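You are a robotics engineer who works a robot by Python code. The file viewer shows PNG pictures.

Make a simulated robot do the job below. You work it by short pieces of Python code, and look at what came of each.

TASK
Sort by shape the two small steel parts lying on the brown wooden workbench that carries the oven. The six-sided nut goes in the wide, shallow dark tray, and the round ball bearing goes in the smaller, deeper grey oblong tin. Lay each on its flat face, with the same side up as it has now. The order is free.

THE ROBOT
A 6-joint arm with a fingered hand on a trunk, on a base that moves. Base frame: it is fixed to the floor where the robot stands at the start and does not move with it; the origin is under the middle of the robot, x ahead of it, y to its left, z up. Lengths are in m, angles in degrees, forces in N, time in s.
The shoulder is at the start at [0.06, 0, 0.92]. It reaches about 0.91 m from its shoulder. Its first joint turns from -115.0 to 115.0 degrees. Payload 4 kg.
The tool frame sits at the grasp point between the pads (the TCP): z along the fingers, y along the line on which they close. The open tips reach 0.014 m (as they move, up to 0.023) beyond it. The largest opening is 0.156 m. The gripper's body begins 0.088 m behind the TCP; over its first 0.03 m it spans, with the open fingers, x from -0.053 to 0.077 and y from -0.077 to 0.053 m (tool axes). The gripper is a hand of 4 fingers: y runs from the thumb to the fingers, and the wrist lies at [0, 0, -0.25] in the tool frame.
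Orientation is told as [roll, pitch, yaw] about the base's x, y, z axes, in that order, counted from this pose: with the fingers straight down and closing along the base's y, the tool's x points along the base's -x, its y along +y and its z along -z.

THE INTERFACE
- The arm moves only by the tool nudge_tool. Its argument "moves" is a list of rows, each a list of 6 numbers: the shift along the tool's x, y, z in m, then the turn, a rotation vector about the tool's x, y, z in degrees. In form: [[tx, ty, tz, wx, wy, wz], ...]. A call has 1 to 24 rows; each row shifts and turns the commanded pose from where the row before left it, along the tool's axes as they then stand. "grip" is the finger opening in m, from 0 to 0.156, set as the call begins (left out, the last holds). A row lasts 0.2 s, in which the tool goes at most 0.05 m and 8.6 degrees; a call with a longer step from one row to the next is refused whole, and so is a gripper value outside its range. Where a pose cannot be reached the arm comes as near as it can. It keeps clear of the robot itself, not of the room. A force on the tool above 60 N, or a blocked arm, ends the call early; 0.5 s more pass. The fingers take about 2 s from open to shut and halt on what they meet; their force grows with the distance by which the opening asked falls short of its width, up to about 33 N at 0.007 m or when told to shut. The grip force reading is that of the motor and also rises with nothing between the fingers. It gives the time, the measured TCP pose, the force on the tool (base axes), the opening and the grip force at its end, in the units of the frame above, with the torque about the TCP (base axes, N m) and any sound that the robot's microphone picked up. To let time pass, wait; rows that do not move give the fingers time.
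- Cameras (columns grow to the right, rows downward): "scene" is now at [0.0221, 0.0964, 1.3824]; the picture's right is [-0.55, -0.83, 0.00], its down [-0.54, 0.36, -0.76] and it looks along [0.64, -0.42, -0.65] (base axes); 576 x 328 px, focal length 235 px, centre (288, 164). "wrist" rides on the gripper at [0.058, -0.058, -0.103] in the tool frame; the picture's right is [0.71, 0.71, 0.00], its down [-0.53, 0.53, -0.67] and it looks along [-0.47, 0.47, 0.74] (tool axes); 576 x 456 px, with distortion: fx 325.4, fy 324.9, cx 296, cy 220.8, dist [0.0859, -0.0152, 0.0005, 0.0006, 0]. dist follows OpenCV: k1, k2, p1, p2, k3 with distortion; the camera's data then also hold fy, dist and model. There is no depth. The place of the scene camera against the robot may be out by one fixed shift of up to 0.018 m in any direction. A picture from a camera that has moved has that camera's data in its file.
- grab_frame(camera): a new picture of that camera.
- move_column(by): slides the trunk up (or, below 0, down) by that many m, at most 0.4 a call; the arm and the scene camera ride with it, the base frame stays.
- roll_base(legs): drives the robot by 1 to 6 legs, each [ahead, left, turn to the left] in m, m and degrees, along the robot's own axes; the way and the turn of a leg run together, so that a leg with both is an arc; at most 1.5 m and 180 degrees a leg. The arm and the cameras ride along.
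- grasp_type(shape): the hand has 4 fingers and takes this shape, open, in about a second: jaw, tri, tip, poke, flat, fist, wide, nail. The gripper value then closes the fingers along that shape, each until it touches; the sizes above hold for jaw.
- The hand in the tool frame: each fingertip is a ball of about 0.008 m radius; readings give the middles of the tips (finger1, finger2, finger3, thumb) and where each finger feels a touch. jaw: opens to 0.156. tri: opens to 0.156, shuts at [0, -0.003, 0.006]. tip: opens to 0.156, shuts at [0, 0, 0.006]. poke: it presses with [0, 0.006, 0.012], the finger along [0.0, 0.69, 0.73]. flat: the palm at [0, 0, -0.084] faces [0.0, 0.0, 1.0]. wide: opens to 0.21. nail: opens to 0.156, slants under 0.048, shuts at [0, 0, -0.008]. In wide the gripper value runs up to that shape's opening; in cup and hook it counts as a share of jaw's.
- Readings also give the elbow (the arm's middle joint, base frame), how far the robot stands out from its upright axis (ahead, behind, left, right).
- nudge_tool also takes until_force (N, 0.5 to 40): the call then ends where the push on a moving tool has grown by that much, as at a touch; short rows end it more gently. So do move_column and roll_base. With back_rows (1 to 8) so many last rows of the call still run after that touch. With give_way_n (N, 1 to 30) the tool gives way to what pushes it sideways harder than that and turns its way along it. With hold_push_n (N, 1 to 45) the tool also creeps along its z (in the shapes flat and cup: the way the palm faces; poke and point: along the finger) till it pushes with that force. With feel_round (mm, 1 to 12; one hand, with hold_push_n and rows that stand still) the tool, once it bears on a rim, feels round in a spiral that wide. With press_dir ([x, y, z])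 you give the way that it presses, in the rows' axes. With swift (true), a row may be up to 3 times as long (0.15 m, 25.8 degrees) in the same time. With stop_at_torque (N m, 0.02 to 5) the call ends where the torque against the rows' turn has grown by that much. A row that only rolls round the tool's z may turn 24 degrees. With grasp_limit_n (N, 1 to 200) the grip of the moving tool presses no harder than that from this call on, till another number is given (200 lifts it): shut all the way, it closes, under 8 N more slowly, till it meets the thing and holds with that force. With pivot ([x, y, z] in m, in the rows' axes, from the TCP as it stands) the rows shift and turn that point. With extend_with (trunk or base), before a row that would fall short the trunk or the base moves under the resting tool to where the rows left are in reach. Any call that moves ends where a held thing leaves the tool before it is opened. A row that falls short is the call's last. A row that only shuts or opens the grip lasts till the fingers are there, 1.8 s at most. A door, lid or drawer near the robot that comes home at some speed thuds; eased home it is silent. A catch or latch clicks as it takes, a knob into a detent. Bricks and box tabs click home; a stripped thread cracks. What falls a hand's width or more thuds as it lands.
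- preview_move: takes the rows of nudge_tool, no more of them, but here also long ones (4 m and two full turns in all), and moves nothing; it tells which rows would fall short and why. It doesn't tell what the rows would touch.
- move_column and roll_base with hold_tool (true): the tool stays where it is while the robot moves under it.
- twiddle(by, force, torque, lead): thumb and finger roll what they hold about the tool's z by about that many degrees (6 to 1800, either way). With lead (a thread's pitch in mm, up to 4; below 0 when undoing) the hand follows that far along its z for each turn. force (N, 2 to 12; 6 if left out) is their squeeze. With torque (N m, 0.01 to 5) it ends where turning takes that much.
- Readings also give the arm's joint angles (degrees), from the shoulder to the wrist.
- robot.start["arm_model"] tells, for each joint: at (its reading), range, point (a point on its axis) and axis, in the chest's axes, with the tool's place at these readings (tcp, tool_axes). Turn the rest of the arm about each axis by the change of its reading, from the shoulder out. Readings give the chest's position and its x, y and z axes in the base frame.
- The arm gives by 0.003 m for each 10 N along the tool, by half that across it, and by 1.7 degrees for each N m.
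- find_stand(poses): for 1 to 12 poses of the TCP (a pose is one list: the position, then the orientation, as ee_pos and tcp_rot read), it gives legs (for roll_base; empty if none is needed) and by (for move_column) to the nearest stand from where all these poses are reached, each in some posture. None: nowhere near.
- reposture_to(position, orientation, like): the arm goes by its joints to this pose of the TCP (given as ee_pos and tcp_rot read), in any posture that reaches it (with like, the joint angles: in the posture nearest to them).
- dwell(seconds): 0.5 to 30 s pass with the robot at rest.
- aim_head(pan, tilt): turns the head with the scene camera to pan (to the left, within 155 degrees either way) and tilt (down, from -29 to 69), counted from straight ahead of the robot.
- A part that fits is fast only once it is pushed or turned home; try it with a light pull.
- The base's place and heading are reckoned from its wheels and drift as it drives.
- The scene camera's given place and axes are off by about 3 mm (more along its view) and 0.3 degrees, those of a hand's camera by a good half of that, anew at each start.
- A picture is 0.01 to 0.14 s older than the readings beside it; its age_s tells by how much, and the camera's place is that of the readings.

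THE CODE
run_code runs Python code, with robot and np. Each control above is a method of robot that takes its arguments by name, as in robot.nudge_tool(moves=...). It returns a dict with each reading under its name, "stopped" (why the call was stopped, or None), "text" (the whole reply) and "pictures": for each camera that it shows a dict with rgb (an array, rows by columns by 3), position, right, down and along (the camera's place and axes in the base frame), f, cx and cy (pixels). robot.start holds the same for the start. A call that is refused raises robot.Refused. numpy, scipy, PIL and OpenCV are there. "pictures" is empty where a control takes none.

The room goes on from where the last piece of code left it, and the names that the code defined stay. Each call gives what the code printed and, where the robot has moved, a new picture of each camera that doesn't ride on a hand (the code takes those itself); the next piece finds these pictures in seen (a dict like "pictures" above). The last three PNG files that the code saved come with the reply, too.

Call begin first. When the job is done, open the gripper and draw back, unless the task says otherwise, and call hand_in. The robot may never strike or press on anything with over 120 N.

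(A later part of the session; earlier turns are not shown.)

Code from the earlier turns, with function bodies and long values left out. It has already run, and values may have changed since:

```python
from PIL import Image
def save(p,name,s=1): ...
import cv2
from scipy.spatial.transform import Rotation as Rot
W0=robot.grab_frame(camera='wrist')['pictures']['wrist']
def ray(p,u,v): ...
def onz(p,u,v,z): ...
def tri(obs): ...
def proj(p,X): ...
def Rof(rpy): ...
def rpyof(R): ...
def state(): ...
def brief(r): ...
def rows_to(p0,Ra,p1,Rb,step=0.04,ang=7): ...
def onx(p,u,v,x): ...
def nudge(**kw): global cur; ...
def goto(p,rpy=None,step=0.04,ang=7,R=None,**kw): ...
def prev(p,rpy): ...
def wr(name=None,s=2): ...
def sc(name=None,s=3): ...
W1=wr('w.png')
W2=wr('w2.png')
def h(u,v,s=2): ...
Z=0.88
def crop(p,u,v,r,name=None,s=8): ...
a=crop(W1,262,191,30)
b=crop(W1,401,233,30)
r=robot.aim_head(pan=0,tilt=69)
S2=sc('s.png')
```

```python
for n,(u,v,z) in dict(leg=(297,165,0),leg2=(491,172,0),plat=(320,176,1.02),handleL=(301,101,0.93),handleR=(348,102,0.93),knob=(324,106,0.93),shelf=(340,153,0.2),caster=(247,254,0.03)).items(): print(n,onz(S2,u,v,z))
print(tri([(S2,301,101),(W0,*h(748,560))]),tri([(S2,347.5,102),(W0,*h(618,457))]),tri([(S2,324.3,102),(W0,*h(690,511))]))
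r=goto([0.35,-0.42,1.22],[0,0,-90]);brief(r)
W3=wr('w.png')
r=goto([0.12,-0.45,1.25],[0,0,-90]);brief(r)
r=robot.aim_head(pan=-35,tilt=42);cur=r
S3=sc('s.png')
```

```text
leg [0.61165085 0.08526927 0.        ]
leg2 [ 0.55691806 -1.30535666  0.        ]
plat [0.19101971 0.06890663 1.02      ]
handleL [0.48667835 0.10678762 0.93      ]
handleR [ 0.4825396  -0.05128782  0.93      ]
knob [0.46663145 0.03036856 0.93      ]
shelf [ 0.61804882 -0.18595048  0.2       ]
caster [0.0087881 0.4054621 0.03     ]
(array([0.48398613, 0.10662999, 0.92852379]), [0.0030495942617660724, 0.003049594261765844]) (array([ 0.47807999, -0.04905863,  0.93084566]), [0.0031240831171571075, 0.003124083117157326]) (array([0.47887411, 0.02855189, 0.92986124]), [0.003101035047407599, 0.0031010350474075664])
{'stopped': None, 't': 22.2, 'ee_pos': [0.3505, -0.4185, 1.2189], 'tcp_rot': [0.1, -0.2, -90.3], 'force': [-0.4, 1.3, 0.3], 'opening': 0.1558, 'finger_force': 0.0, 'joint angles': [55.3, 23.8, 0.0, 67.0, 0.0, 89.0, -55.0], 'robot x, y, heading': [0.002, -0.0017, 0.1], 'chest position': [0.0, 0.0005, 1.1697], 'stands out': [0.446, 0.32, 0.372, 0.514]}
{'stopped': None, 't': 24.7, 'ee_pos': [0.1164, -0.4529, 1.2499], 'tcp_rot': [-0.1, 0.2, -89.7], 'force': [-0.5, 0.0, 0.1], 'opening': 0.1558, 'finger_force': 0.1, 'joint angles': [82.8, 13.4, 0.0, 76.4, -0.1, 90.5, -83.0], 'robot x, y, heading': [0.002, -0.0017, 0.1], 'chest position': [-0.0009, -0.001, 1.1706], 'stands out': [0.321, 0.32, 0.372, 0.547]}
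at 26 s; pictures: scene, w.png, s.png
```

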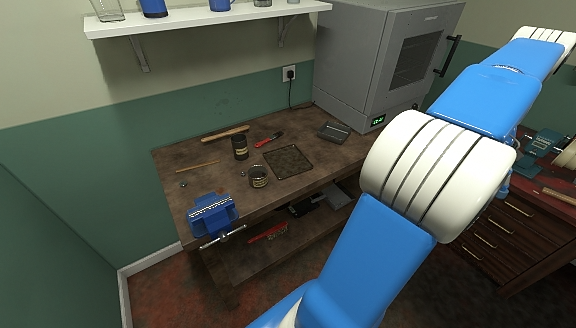

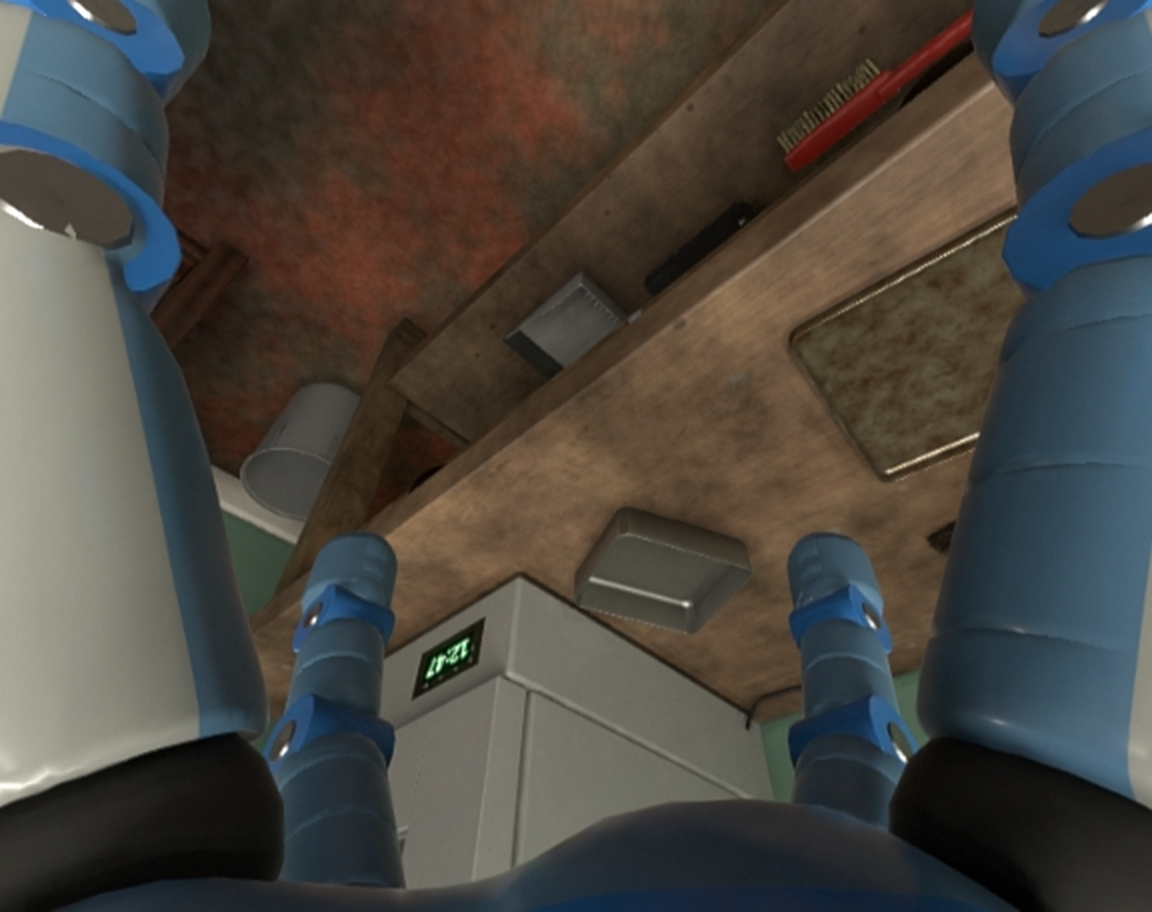

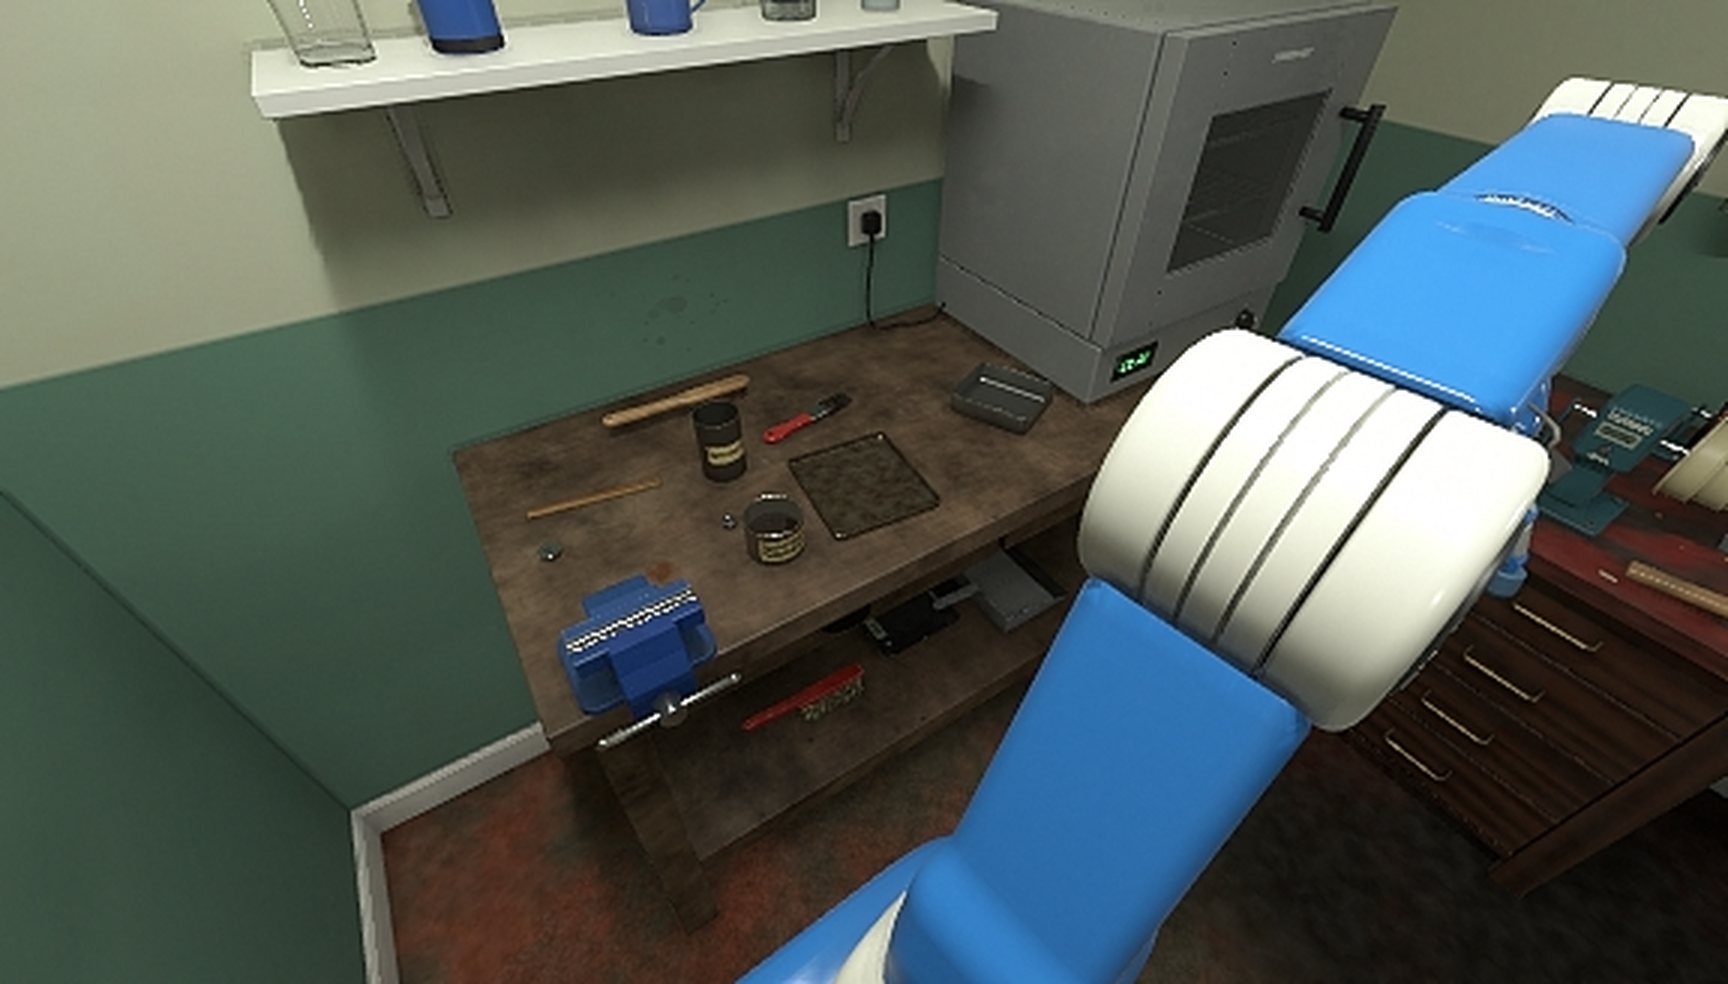

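```python
print('tin corners')
for (a,b) in [((1027,419),(621,533)),((953,391),(749,571)),((984,362),(694,631)),((1054,385),(575,604))]:
    print(tri([(S3,*h(*a,3)),(W3,*h(*b))]))
print('oven corner',tri([(S3,*h(1088,403,3)),(W3,*h(520,575))]))
r=goto([0.35,-0.22,1.25],[0,0,-45]);brief(r)
r=robot.grasp_type(shape='nail');cur=r;print(r['text'])
ims=[]
for g in (0.06,0.042,0.03):
    r=nudge(moves=[[0]*6],grip=g);r=nudge(moves=[[0]*6]*2);print(g,r['opening'],r['fingertips'])
    ims.append(wr()['rgb'])
Image.fromarray(np.hstack(ims).astype(np.uint8)).save('w.png')
```

```text
tin corners
(array([ 0.64369625, -0.6731913 ,  0.93446617]), [0.005261213998771959, 0.005261213998771725])
(array([ 0.78853288, -0.63435999,  0.92343537]), [0.006475833700054636, 0.006475833700054509])
(array([ 0.82402308, -0.73759527,  0.92987453]), [0.005544354445026442, 0.005544354445026476])
(array([ 0.70003176, -0.79607951,  0.92520131]), [0.0045812043894334934, 0.004581204389433393])
oven corner (array([ 0.57736329, -0.73274287,  0.98262525]), [0.00397750005378628, 0.003977500053786429])
{'stopped': None, 't': 29.2, 'ee_pos': [0.3518, -0.2212, 1.25], 'tcp_rot': [-0.1, 0.1, -44.9], 'force': [-0.5, -0.5, 0.1], 'opening': 0.1558, 'finger_force': 0.0, 'joint angles': [36.9, -4.0, 0.0, 96.8, -0.1, 87.3, -82.0], 'robot x, y, heading': [0.002, -0.0017, 0.1], 'chest position': [-0.0, 0.0003, 1.1695], 'stands out': [0.425, 0.32, 0.372, 0.371]}
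t: 30.1
ee_pos: [0.3515, -0.2213, 1.2501]
tcp_rot: [-0.1, 0.1, -44.9]
force: [0.3, -0.6, -0.5]
torque: [0.02, 0.02, -0.02]
opening: 0.1559
finger_force: 0.0
shape: nail
fingertips: [[0.1114, 0.0, -0.0096], [-0.0007, 0.0857, 0.0053], [-0.112, -0.0005, -0.0087], [-0.0003, -0.0856, 0.0061]]
joint angles: [36.9, -4.0, 0.0, 96.8, -0.1, 87.3, -82.0]
elbow: [0.0708, -0.0119, 1.4812]
trunk travel left (down, up): [-0.725, 0.265]
robot x, y, heading: [0.002, -0.0017, 0.1]
stands out: [0.445, 0.32, 0.372, 0.371]
chest position: [-0.0002, 0.0002, 1.1695]
chest axes: [[1.0, 0.0, -0.0002], [0.0, 1.0, 0.0], [0.0002, 0.0, 1.0]]
head pan, tilt: [-35.0, 41.9]
0.06 0.0589 [[0.1143, -0.0011, -0.0108], [0.0, 0.0371, -0.0001], [-0.1142, 0.0002, -0.0117], [0.0008, -0.0383, -0.0015]]
0.042 0.042 [[0.1131, -0.0003, -0.0095], [-0.0001, 0.0293, -0.0079], [-0.1128, -0.0011, -0.0101], [0.0, -0.0291, -0.0072]]
0.03 0.0292 [[0.1115, 0.0, -0.0094], [0.0016, 0.0217, -0.008], [-0.1128, -0.0011, -0.0101], [-0.0005, -0.0225, -0.0083]]
at 37 s; pictures: scene, w.png
```

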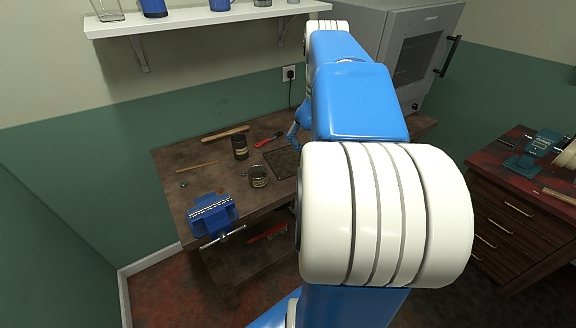

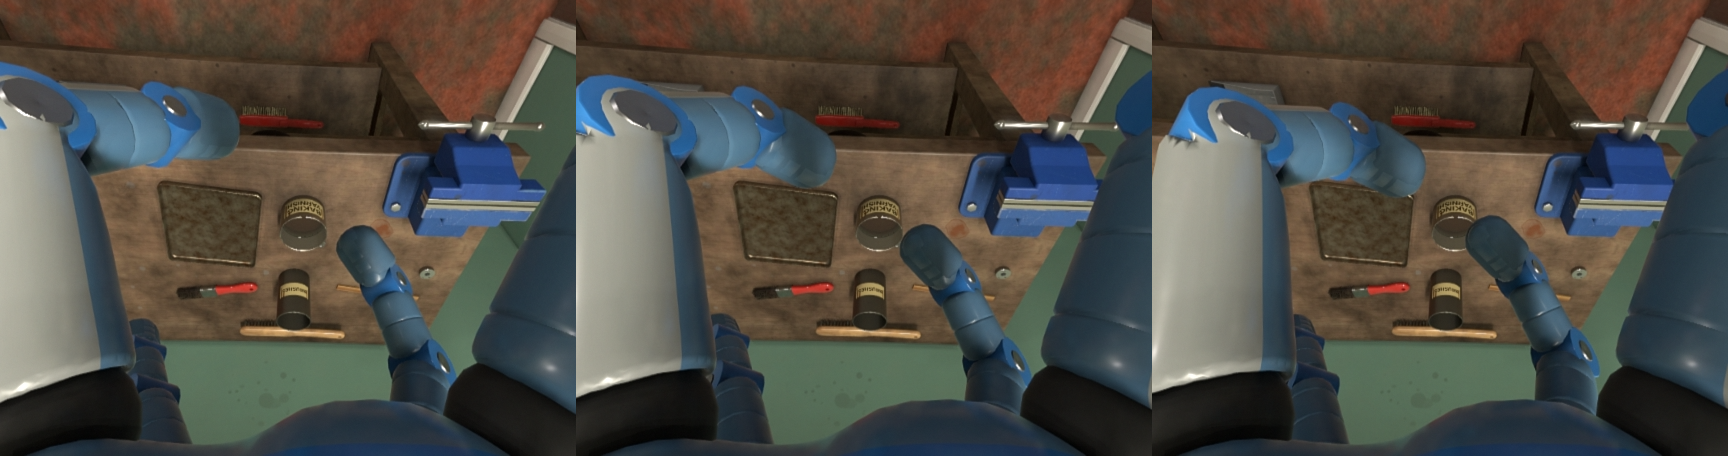

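```python
r=nudge(moves=[[0]*6],grip=0.12)
r=robot.roll_base(legs=[[0.19,-0.02,0]]);cur=r;print(r['text'])
r=robot.aim_head(pan=-10,tilt=52);cur=r
```

```text
t: 41.5
ee_pos: [0.5483, -0.2429, 1.2507]
tcp_rot: [-0.4, 0.1, -45.0]
force: [0.0, 0.4, -1.0]
torque: [0.0, 0.02, 0.02]
opening: 0.1165
finger_force: 0.1
shape: nail
fingertips: [[0.1115, 0.0, -0.0094], [-0.0002, 0.0683, 0.0064], [-0.1128, -0.0011, -0.0101], [-0.0003, -0.0677, 0.0066]]
joint angles: [36.9, -4.0, 0.0, 96.8, -0.2, 87.3, -82.0]
elbow: [0.2672, -0.0302, 1.4818]
trunk travel left (down, up): [-0.725, 0.265]
robot x, y, heading: [0.1954, -0.0232, 0.1]
stands out: [0.447, 0.324, 0.372, 0.373]
chest position: [0.1971, -0.0227, 1.1694]
chest axes: [[1.0, -0.0003, -0.001], [0.0003, 1.0, 0.0004], [0.001, -0.0004, 1.0]]
head pan, tilt: [-35.0, 41.9]
at 43 s; pictures: scene
```

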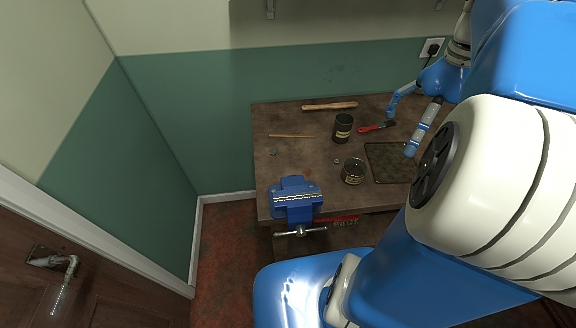

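```python
r=nudge(moves=[[0]*6],grip=0.156)
N=[]
for P,yaw in [([0.66,-0.15,1.07],-45),([0.74,-0.08,1.07],-135),([0.70,-0.25,1.07],20)]:
    print(prev(P,[0,0,yaw]))
    r=goto(P,[0,0,yaw]);r=nudge(moves=[[0]*6]*2);brief(r)
    N.append(wr('n%d.png'%len(N)))
```

```text
every row is in reach
fingertips at the last pose, as now bent (base frame): [[0.581, -0.07, 1.079], [0.722, -0.089, 1.065], [0.741, -0.229, 1.08], [0.6, -0.21, 1.063]]
{'stopped': None, 't': 46.3, 'ee_pos': [0.6601, -0.1489, 1.0716], 'tcp_rot': [0.3, 0.0, -44.9], 'force': [-0.4, 0.0, -0.3], 'opening': 0.1559, 'finger_force': 0.0, 'joint angles': [17.4, 12.8, 0.0, 107.3, 0.3, 59.9, -62.7], 'robot x, y, heading': [0.1954, -0.0232, 0.1], 'chest position': [0.1935, -0.0218, 1.1705], 'stands out': [0.559, 0.324, 0.372, 0.373]}
every row is in reach
fingertips at the last pose, as now bent (base frame): [[0.821, -0.001, 1.079], [0.802, -0.142, 1.063], [0.661, -0.161, 1.079], [0.68, -0.02, 1.062]]
{'stopped': None, 't': 49.9, 'ee_pos': [0.7403, -0.082, 1.0679], 'tcp_rot': [0.0, -0.2, -135.3], 'force': [0.5, 0.3, 0.3], 'opening': 0.1559, 'finger_force': 0.0, 'joint angles': [6.8, 24.1, 0.0, 91.8, -0.2, 64.3, 38.5], 'robot x, y, heading': [0.1954, -0.0232, 0.1], 'chest position': [0.195, -0.0217, 1.1696], 'stands out': [0.64, 0.324, 0.372, 0.373]}
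every row is in reach
fingertips at the last pose, as now bent (base frame): [[0.595, -0.288, 1.08], [0.672, -0.168, 1.064], [0.807, -0.21, 1.08], [0.731, -0.33, 1.063]]
{'stopped': None, 't': 55.4, 'ee_pos': [0.7028, -0.2496, 1.0715], 'tcp_rot': [0.1, 0.1, 20.4], 'force': [0.2, -0.1, -0.2], 'opening': 0.1559, 'finger_force': 0.0, 'joint angles': [26.9, 25.9, 0.0, 88.6, 0.0, 65.7, -137.2], 'robot x, y, heading': [0.1954, -0.0232, 0.1], 'chest position': [0.195, -0.0218, 1.1696], 'stands out': [0.627, 0.324, 0.372, 0.373]}
at 55 s; pictures: scene, n0.png, n1.png, n2.png
```

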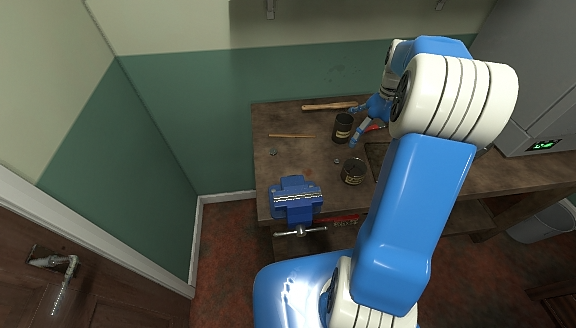

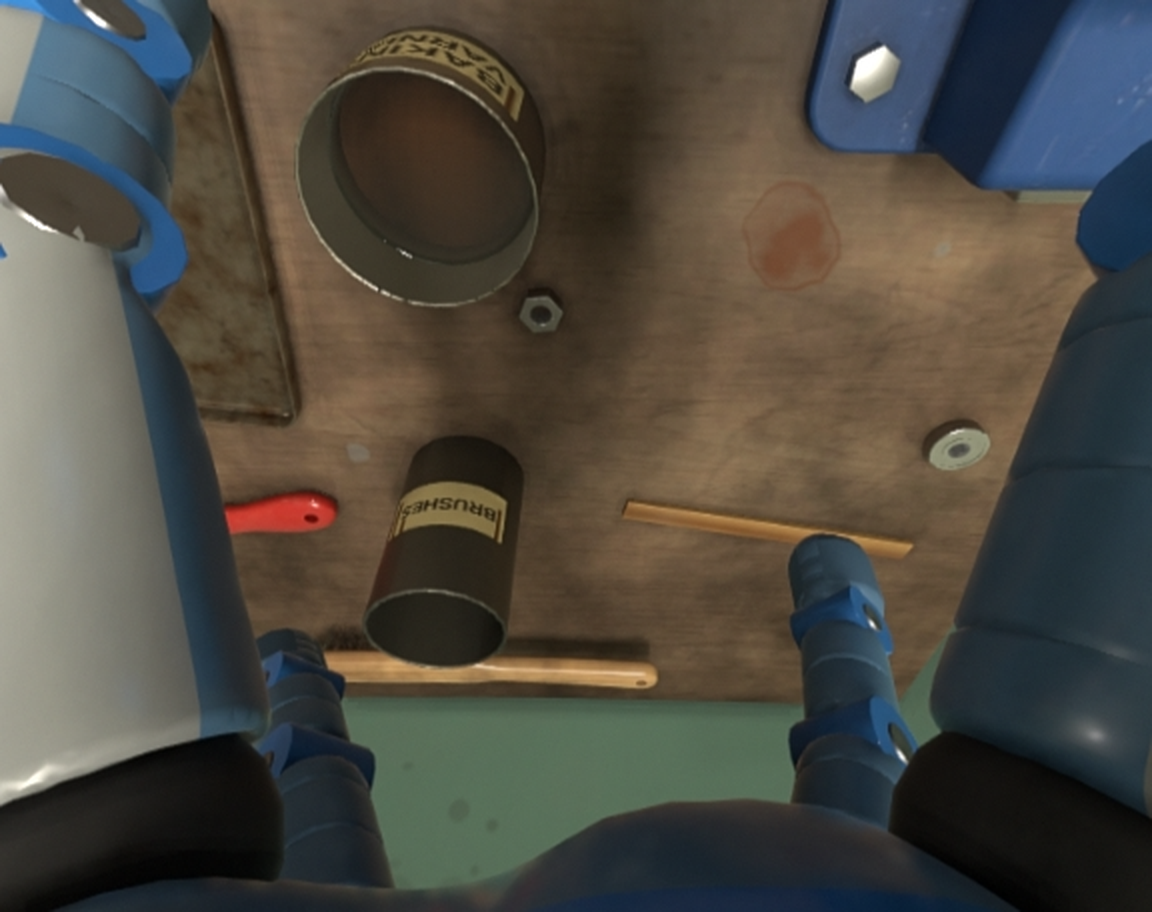

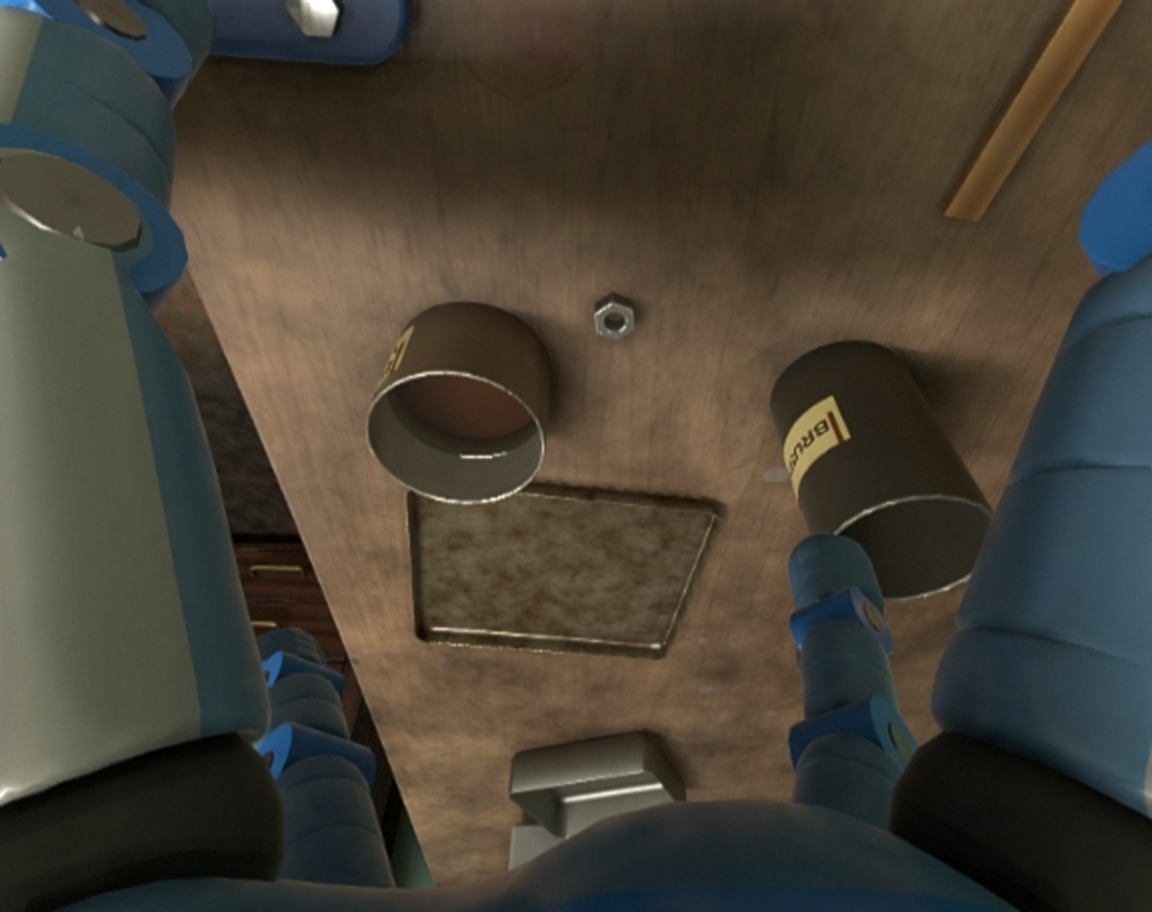

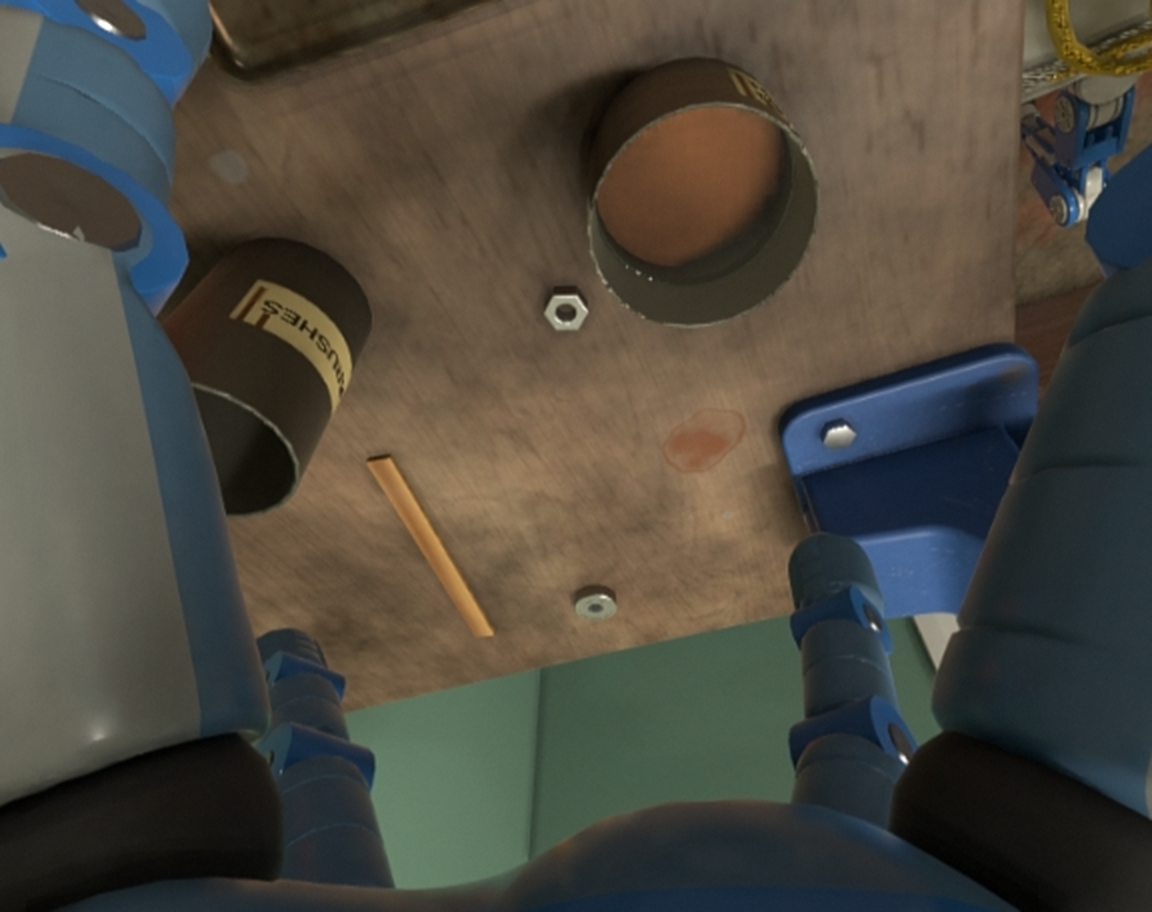

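```python
from scipy.optimize import least_squares
nutpx=[(541,315),(614,320),(566,313)]
Xn,e=tri([(N[i],*h(*nutpx[i])) for i in range(3)]);print('nut',Xn,e)
print('spot',tri([(N[0],*h(358,452)),(N[1],*h(775,475)),(N[2],*h(229,166))]))
print('stick end',tri([(N[0],*h(626,510)),(N[1],*h(962,218)),(N[2],*h(378,459))]))
print('bearing',tri([(N[0],*h(959,450)),(N[2],*h(596,607))]))
def fitcircle(obs,x0):
    def f(x):
        out=[]
        for p,pts in obs:
            for uv in pts:
                X=onz(p,*h(*uv),x[2]);out.append(np.hypot(X[0]-x[0],X[1]-x[1])-x[3])
        return out
    s=least_squares(f,x0);return s.x,np.abs(s.fun).max()
print('can',fitcircle([(N[0],[(297,170),(390,68),(539,205),(445,305),(330,250),(490,105)]),(N[1],[(368,425),(445,372),(544,445),(470,501)]),(N[2],[(589,225),(720,104),(817,200),(685,325)])],[0.666,-0.2,0.94,0.043]))
print('brushcan',fitcircle([(N[0],[(365,622),(430,590),(507,628),(445,666)]),(N[1],[(840,527),(930,496),(990,515),(910,597)]),(N[2],[(195,385),(270,422),(298,468),(245,514)])],[0.87,-0.22,0.99,0.033]))
def ortho(p,c,z,half=0.03,n=480):
    # up = +x, left = +y
    s=np.linspace(half,-half,n)
    XX,YY=np.meshgrid(c[0]+s,c[1]+s,indexing='ij')
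    P=np.stack([XX,YY,np.full_like(XX,z)],-1).reshape(-1,3)-p['position']
    C=np.stack([P@p['right'],P@p['down'],P@p['along']],-1)
    x=C[:,0]/C[:,2];y=C[:,1]/C[:,2]
    if 'dist' in p:
        k1,k2,p1,p2,k3=p['dist'];r2=x*x+y*y;f=1+k1*r2+k2*r2**2
        x,y=x*f+2*p1*x*y+p2*(r2+2*x*x),y*f+p1*(r2+2*y*y)+2*p2*x*y
    u=(p['cx']+p['f']*x).reshape(n,n).astype(np.float32);v=(p['cy']+p.get('fy',p['f'])*y).reshape(n,n).astype(np.float32)
    im=cv2.remap(np.asarray(p['rgb']).astype(np.uint8),u,v,cv2.INTER_CUBIC)
    return im
def grid(im,half,stepm):
    im=im.copy();n=im.shape[0]
    for k in np.arange(-int(half/stepm),int(half/stepm)+1):
        q=int(round((n-1)/2+k*stepm/half*(n-1)/2))
        if 0<=q<n:
            col=(255,0,0) if k==0 else (0,255,255)
            im[q,::4]=col;im[::4,q]=col
    return im
Image.fromarray(np.hstack([grid(ortho(p,Xn,Xn[2]),0.03,0.01) for p in N])).save('c.png')
Image.fromarray(np.hstack([grid(ortho(p,[0.73,-0.3],0.89,0.25,800),0.25,0.05) for p in (N[1],N[0])])).save('c2.png')
```

```text
nut [ 0.7516836  -0.17297138  0.88621501] [0.0008889882096324358, 0.00026141651996814676, 0.0007883127202948127]
spot (array([ 0.85603966, -0.29253099,  0.87637426]), [0.0006122960281225399, 0.0003302662156961901, 0.0007469648822662137])
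stick end (array([ 0.90529105, -0.1248877 ,  0.88067758]), [0.0011973169265538926, 0.0008872326263687525, 0.0017861847580037688])
bearing (array([0.84501163, 0.06919985, 0.88611699]), [0.0014635144304224555, 0.0014635144304223785])
can (array([ 0.67501558, -0.2102125 ,  0.93640767,  0.04221718]), np.float64(0.0011164973166332137))
brushcan (array([ 0.87743125, -0.22823902,  0.98826561,  0.0356024 ]), np.float64(0.0017233957201966202))
at 55 s; pictures: c.png, c2.png
```

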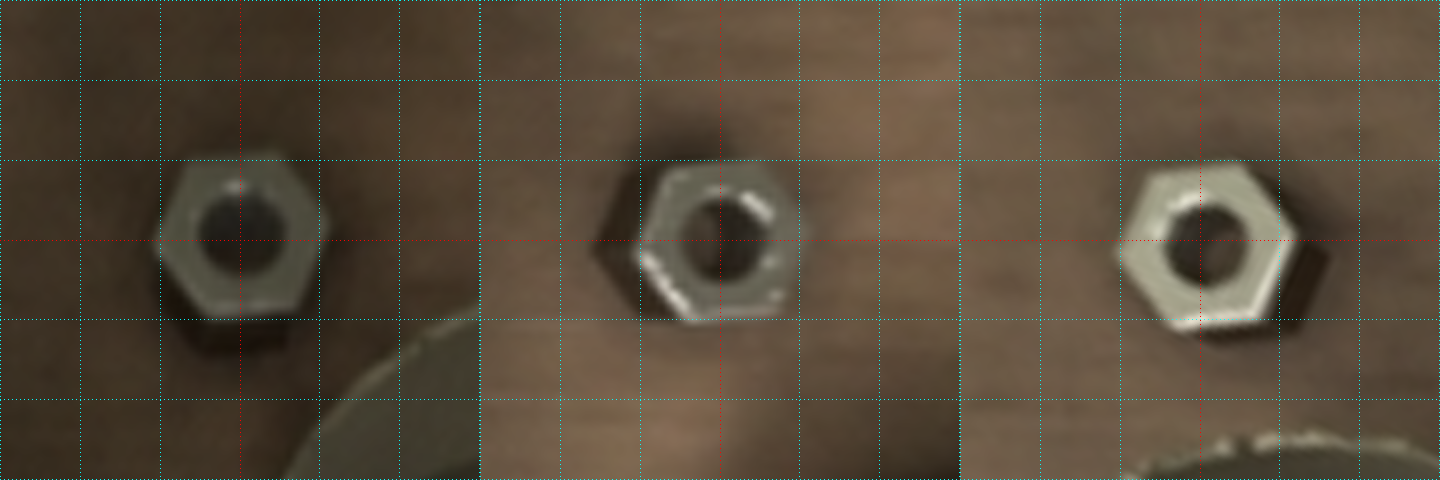

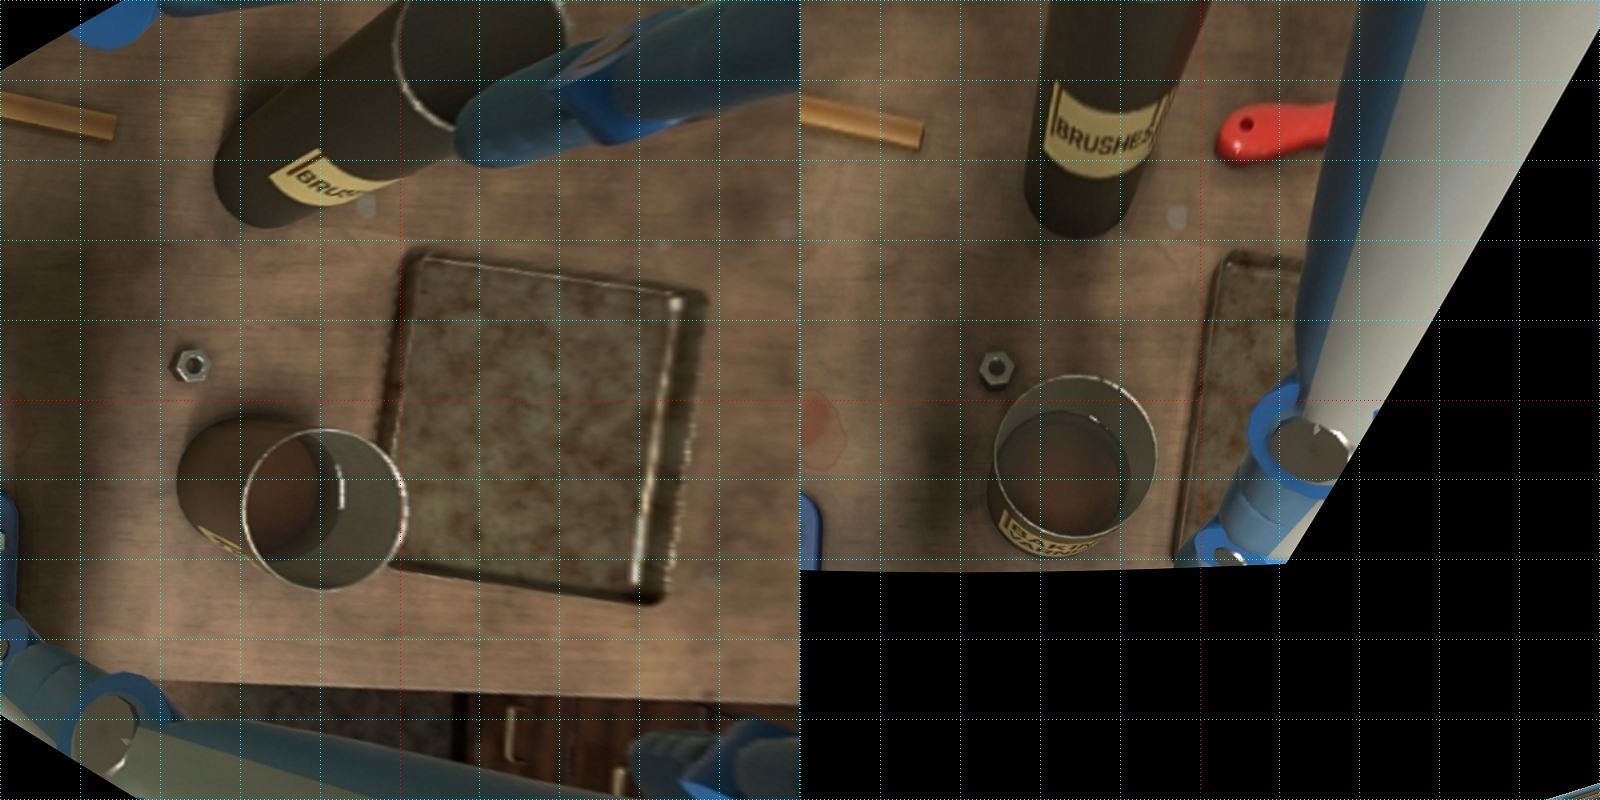

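```python
r=goto([0.72,-0.15,1.10],[0,0,-100]);brief(r)
F={};FS={}
for shape in ('jaw','tri','nail'):
    r=robot.grasp_type(shape=shape);cur=r
    r=nudge(moves=[[0]*6],grip=0.031);r=nudge(moves=[[0]*6]*2);print(shape,r['opening'],r['fingertips'])
    F[shape]=(wr(),r);FS[shape]=sc()
Image.fromarray(np.hstack([F[k][0]['rgb'] for k in F]).astype(np.uint8)).save('w.png')
uv=proj(FS['jaw'],np.array(cur['ee_pos'])+[0,0,0.06])
Image.fromarray(np.hstack([np.array(crop(FS[k],uv[0],uv[1],45,s=6)) for k in F])).save('c.png')
```

```text
{'stopped': None, 't': 59.4, 'ee_pos': [0.7186, -0.1494, 1.1005], 'tcp_rot': [0.0, -0.3, -100.4], 'force': [-0.2, -1.0, 0.0], 'opening': 0.1559, 'finger_force': 0.1, 'joint angles': [15.1, 20.5, 0.0, 91.7, -0.3, 67.8, -4.7], 'robot x, y, heading': [0.1954, -0.0232, 0.1], 'chest position': [0.1949, -0.0216, 1.1696], 'stands out': [0.619, 0.324, 0.372, 0.373]}
jaw 0.0306 [[0.0237, -0.0001, 0.0061], [-0.0002, 0.023, 0.0059], [-0.0226, -0.0001, 0.0065], [0.0006, -0.0239, 0.0065]]
tri 0.0311 [[0.0234, 0.0001, 0.0059], [0.0003, 0.0228, 0.0062], [-0.0241, -0.0004, 0.0057], [0.0006, -0.0226, 0.005]]
nail 0.0309 [[0.115, 0.0, -0.0127], [0.0003, 0.0239, -0.0075], [-0.113, -0.0006, -0.0097], [0.0001, -0.0222, -0.0082]]
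at 72 s; pictures: scene, w.png, c.png
```

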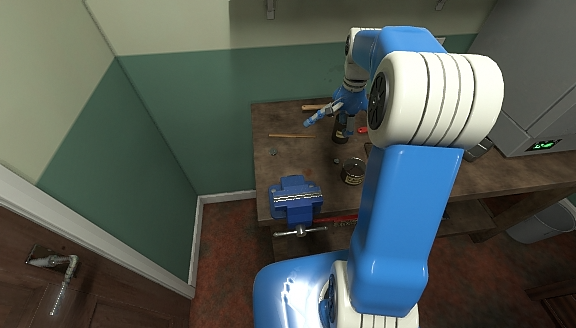

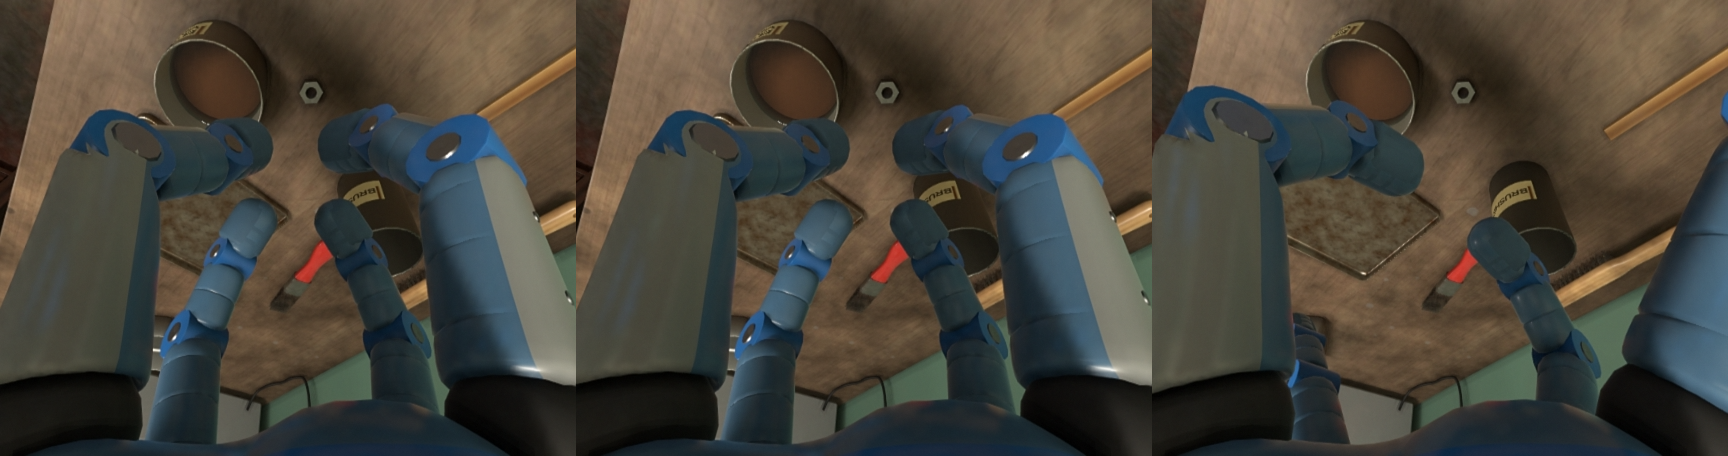

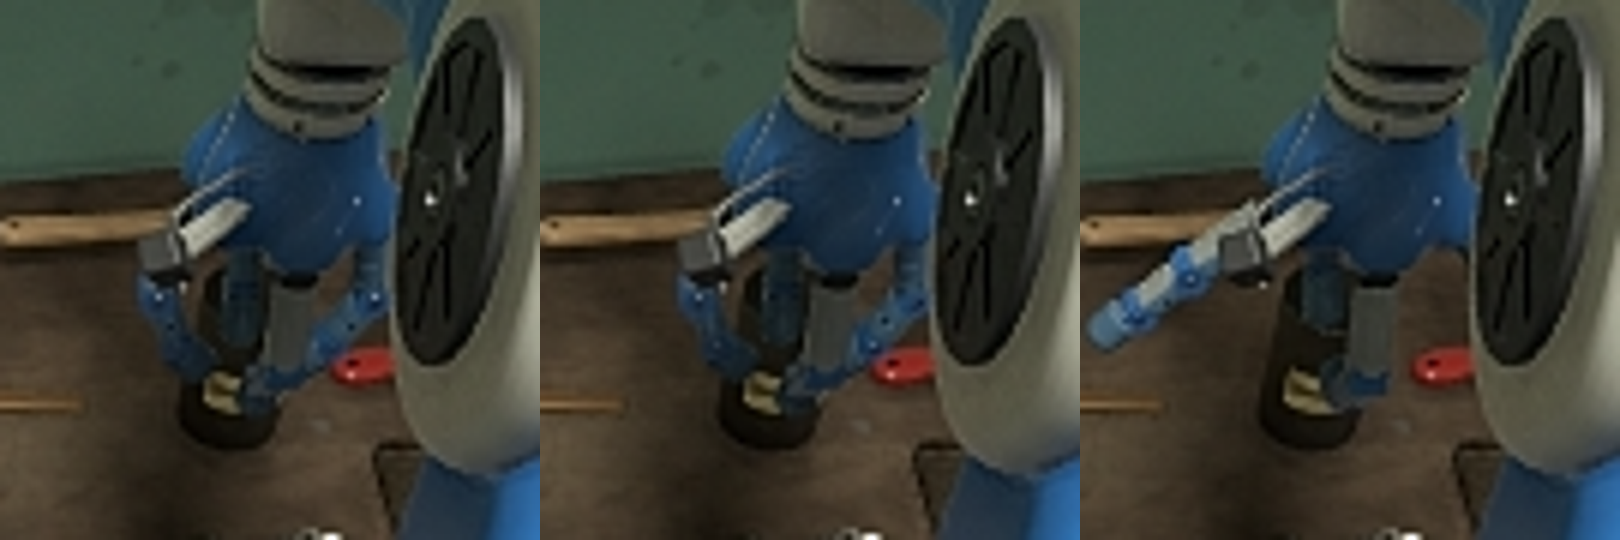

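```python
def toolcam(p,r):
    R=Rof(r['tcp_rot']);t=np.array(r['ee_pos'])
    q=dict(p);q['position']=R.T@(p['position']-t)
    for k in('right','down','along'): q[k]=R.T@p[k]
    return q
TC=toolcam(*F['jaw']);print(TC['position'])
def sym(th,f2):
    s=least_squares(lambda x:np.r_[proj(TC,[x[0],-x[1],x[2]])-th,proj(TC,[x[0],x[1],x[2]])-f2],[0.01,0.04,-0.03]);return s.x.round(4),np.abs(s.fun).max().round(1)
print('jaw distal',sym((233,143),(377,249)),'mid',sym((137,142),(417,330)))
print('nail distal',sym((203,118),(388,269)),'mid',sym((91,121),(431,350)))
for k in ('jaw','nail'):
    print(k,[proj(TC,t).round(0) for t in F[k][1]['fingertips']])
im=np.array(Image.fromarray(F['nail'][0]['rgb'].astype(np.uint8)).resize((1728,1368),Image.BICUBIC))
for t in F['nail'][1]['fingertips'][1::2]:
    uv=proj(TC,t);d=(np.array(t)-TC['position'])@TC['along']
    cv2.circle(im,(int(uv[0]*3+1),int(uv[1]*3+1)),int(0.008/d*325*3),(255,0,0),1)
Image.fromarray(im[150:1200,:1500]).save('c.png')
```

```text
[ 0.05970695 -0.05929544 -0.10290904]
jaw distal (array([ 0.0105,  0.0371, -0.0087]), np.float64(3.9)) mid (array([ 0.0087,  0.0584, -0.0354]), np.float64(2.2))
nail distal (array([ 0.0098,  0.0485, -0.0099]), np.float64(0.7)) mid (array([ 0.0092,  0.0668, -0.0394]), np.float64(0.3))
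jaw [array([338., 162.]), array([330., 225.]), array([259., 223.]), array([252., 160.])]
nail [array([721., -82.]), array([335., 247.]), array([144., 331.]), array([251., 186.])]
at 72 s; pictures: c.png
```

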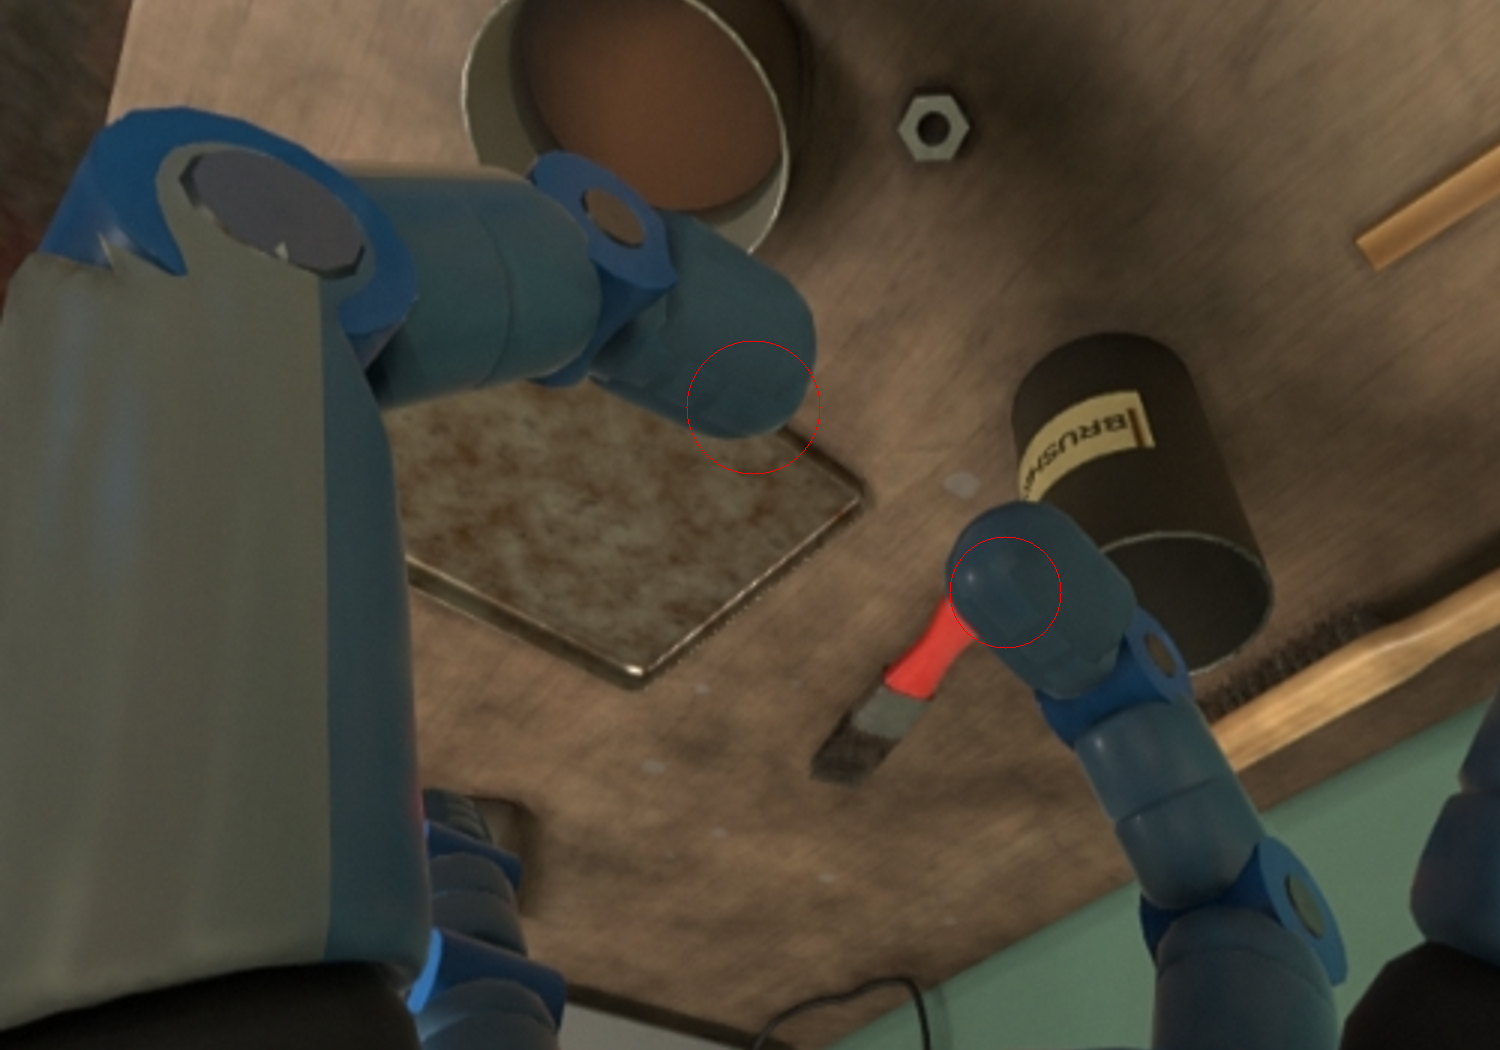

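```python
r=robot.grasp_type(shape='jaw');cur=r
r=nudge(moves=[[0]*6],grip=0.034)
def settle(P,rpy,n=2,tol=0.0006):
    for i in range(n):
        r=nudge(moves=[[0]*6]*2)
        e=np.array(P)-np.array(r['ee_pos']);a=np.degrees(np.linalg.norm(Rot.from_matrix(Rof(r['tcp_rot']).T@Rof(rpy)).as_rotvec()))
        if np.linalg.norm(e)<tol and a<0.3: break
        goto(P,rpy)
    r=nudge(moves=[[0]*6]*2)
    return r
YN=-199.2
r=goto([Xn[0],Xn[1],1.06],[0,0,YN]);brief(r)
r=goto([Xn[0],Xn[1],0.985],[0,0,YN],step=0.02,until_force=4);brief(r)
r=nudge(moves=[[0]*6]*2);brief(r)
N.append(wr('w.png'))
print(proj(N[-1],Xn))
Image.fromarray(grid(ortho(N[-1],Xn,Xn[2]),0.03,0.01)).save('c.png')
```

```text
{'stopped': None, 't': 79.3, 'ee_pos': [0.7525, -0.1728, 1.0591], 'tcp_rot': [0.0, 0.0, 160.8], 'force': [0.1, 1.0, -0.1], 'opening': 0.0341, 'finger_force': 0.1, 'joint angles': [16.8, 29.7, 0.0, 84.7, -0.1, 65.5, 92.4], 'robot x, y, heading': [0.1954, -0.0232, 0.1], 'chest position': [0.1947, -0.0216, 1.1696], 'stands out': [0.659, 0.324, 0.372, 0.373]}
{'stopped': None, 't': 82.8, 'ee_pos': [0.7518, -0.172, 0.9851], 'tcp_rot': [0.1, 0.2, 160.9], 'force': [0.2, -1.2, -0.1], 'opening': 0.0341, 'finger_force': 0.0, 'joint angles': [16.7, 35.2, 0.0, 89.1, -0.1, 55.5, 92.3], 'robot x, y, heading': [0.1954, -0.0232, 0.1], 'chest position': [0.1949, -0.0217, 1.1696], 'stands out': [0.659, 0.324, 0.372, 0.373]}
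{'stopped': None, 't': 83.3, 'ee_pos': [0.7517, -0.1719, 0.9852], 'tcp_rot': [0.1, 0.2, 160.9], 'force': [0.2, -0.2, 0.2], 'opening': 0.0341, 'finger_force': 0.1, 'joint angles': [16.7, 35.2, 0.0, 89.1, -0.1, 55.5, 92.3], 'robot x, y, heading': [0.1954, -0.0232, 0.1], 'chest position': [0.1949, -0.0217, 1.1696], 'stands out': [0.659, 0.324, 0.372, 0.373]}
[298.36932507 106.39237251]
at 83 s; pictures: scene, w.png, c.png
```

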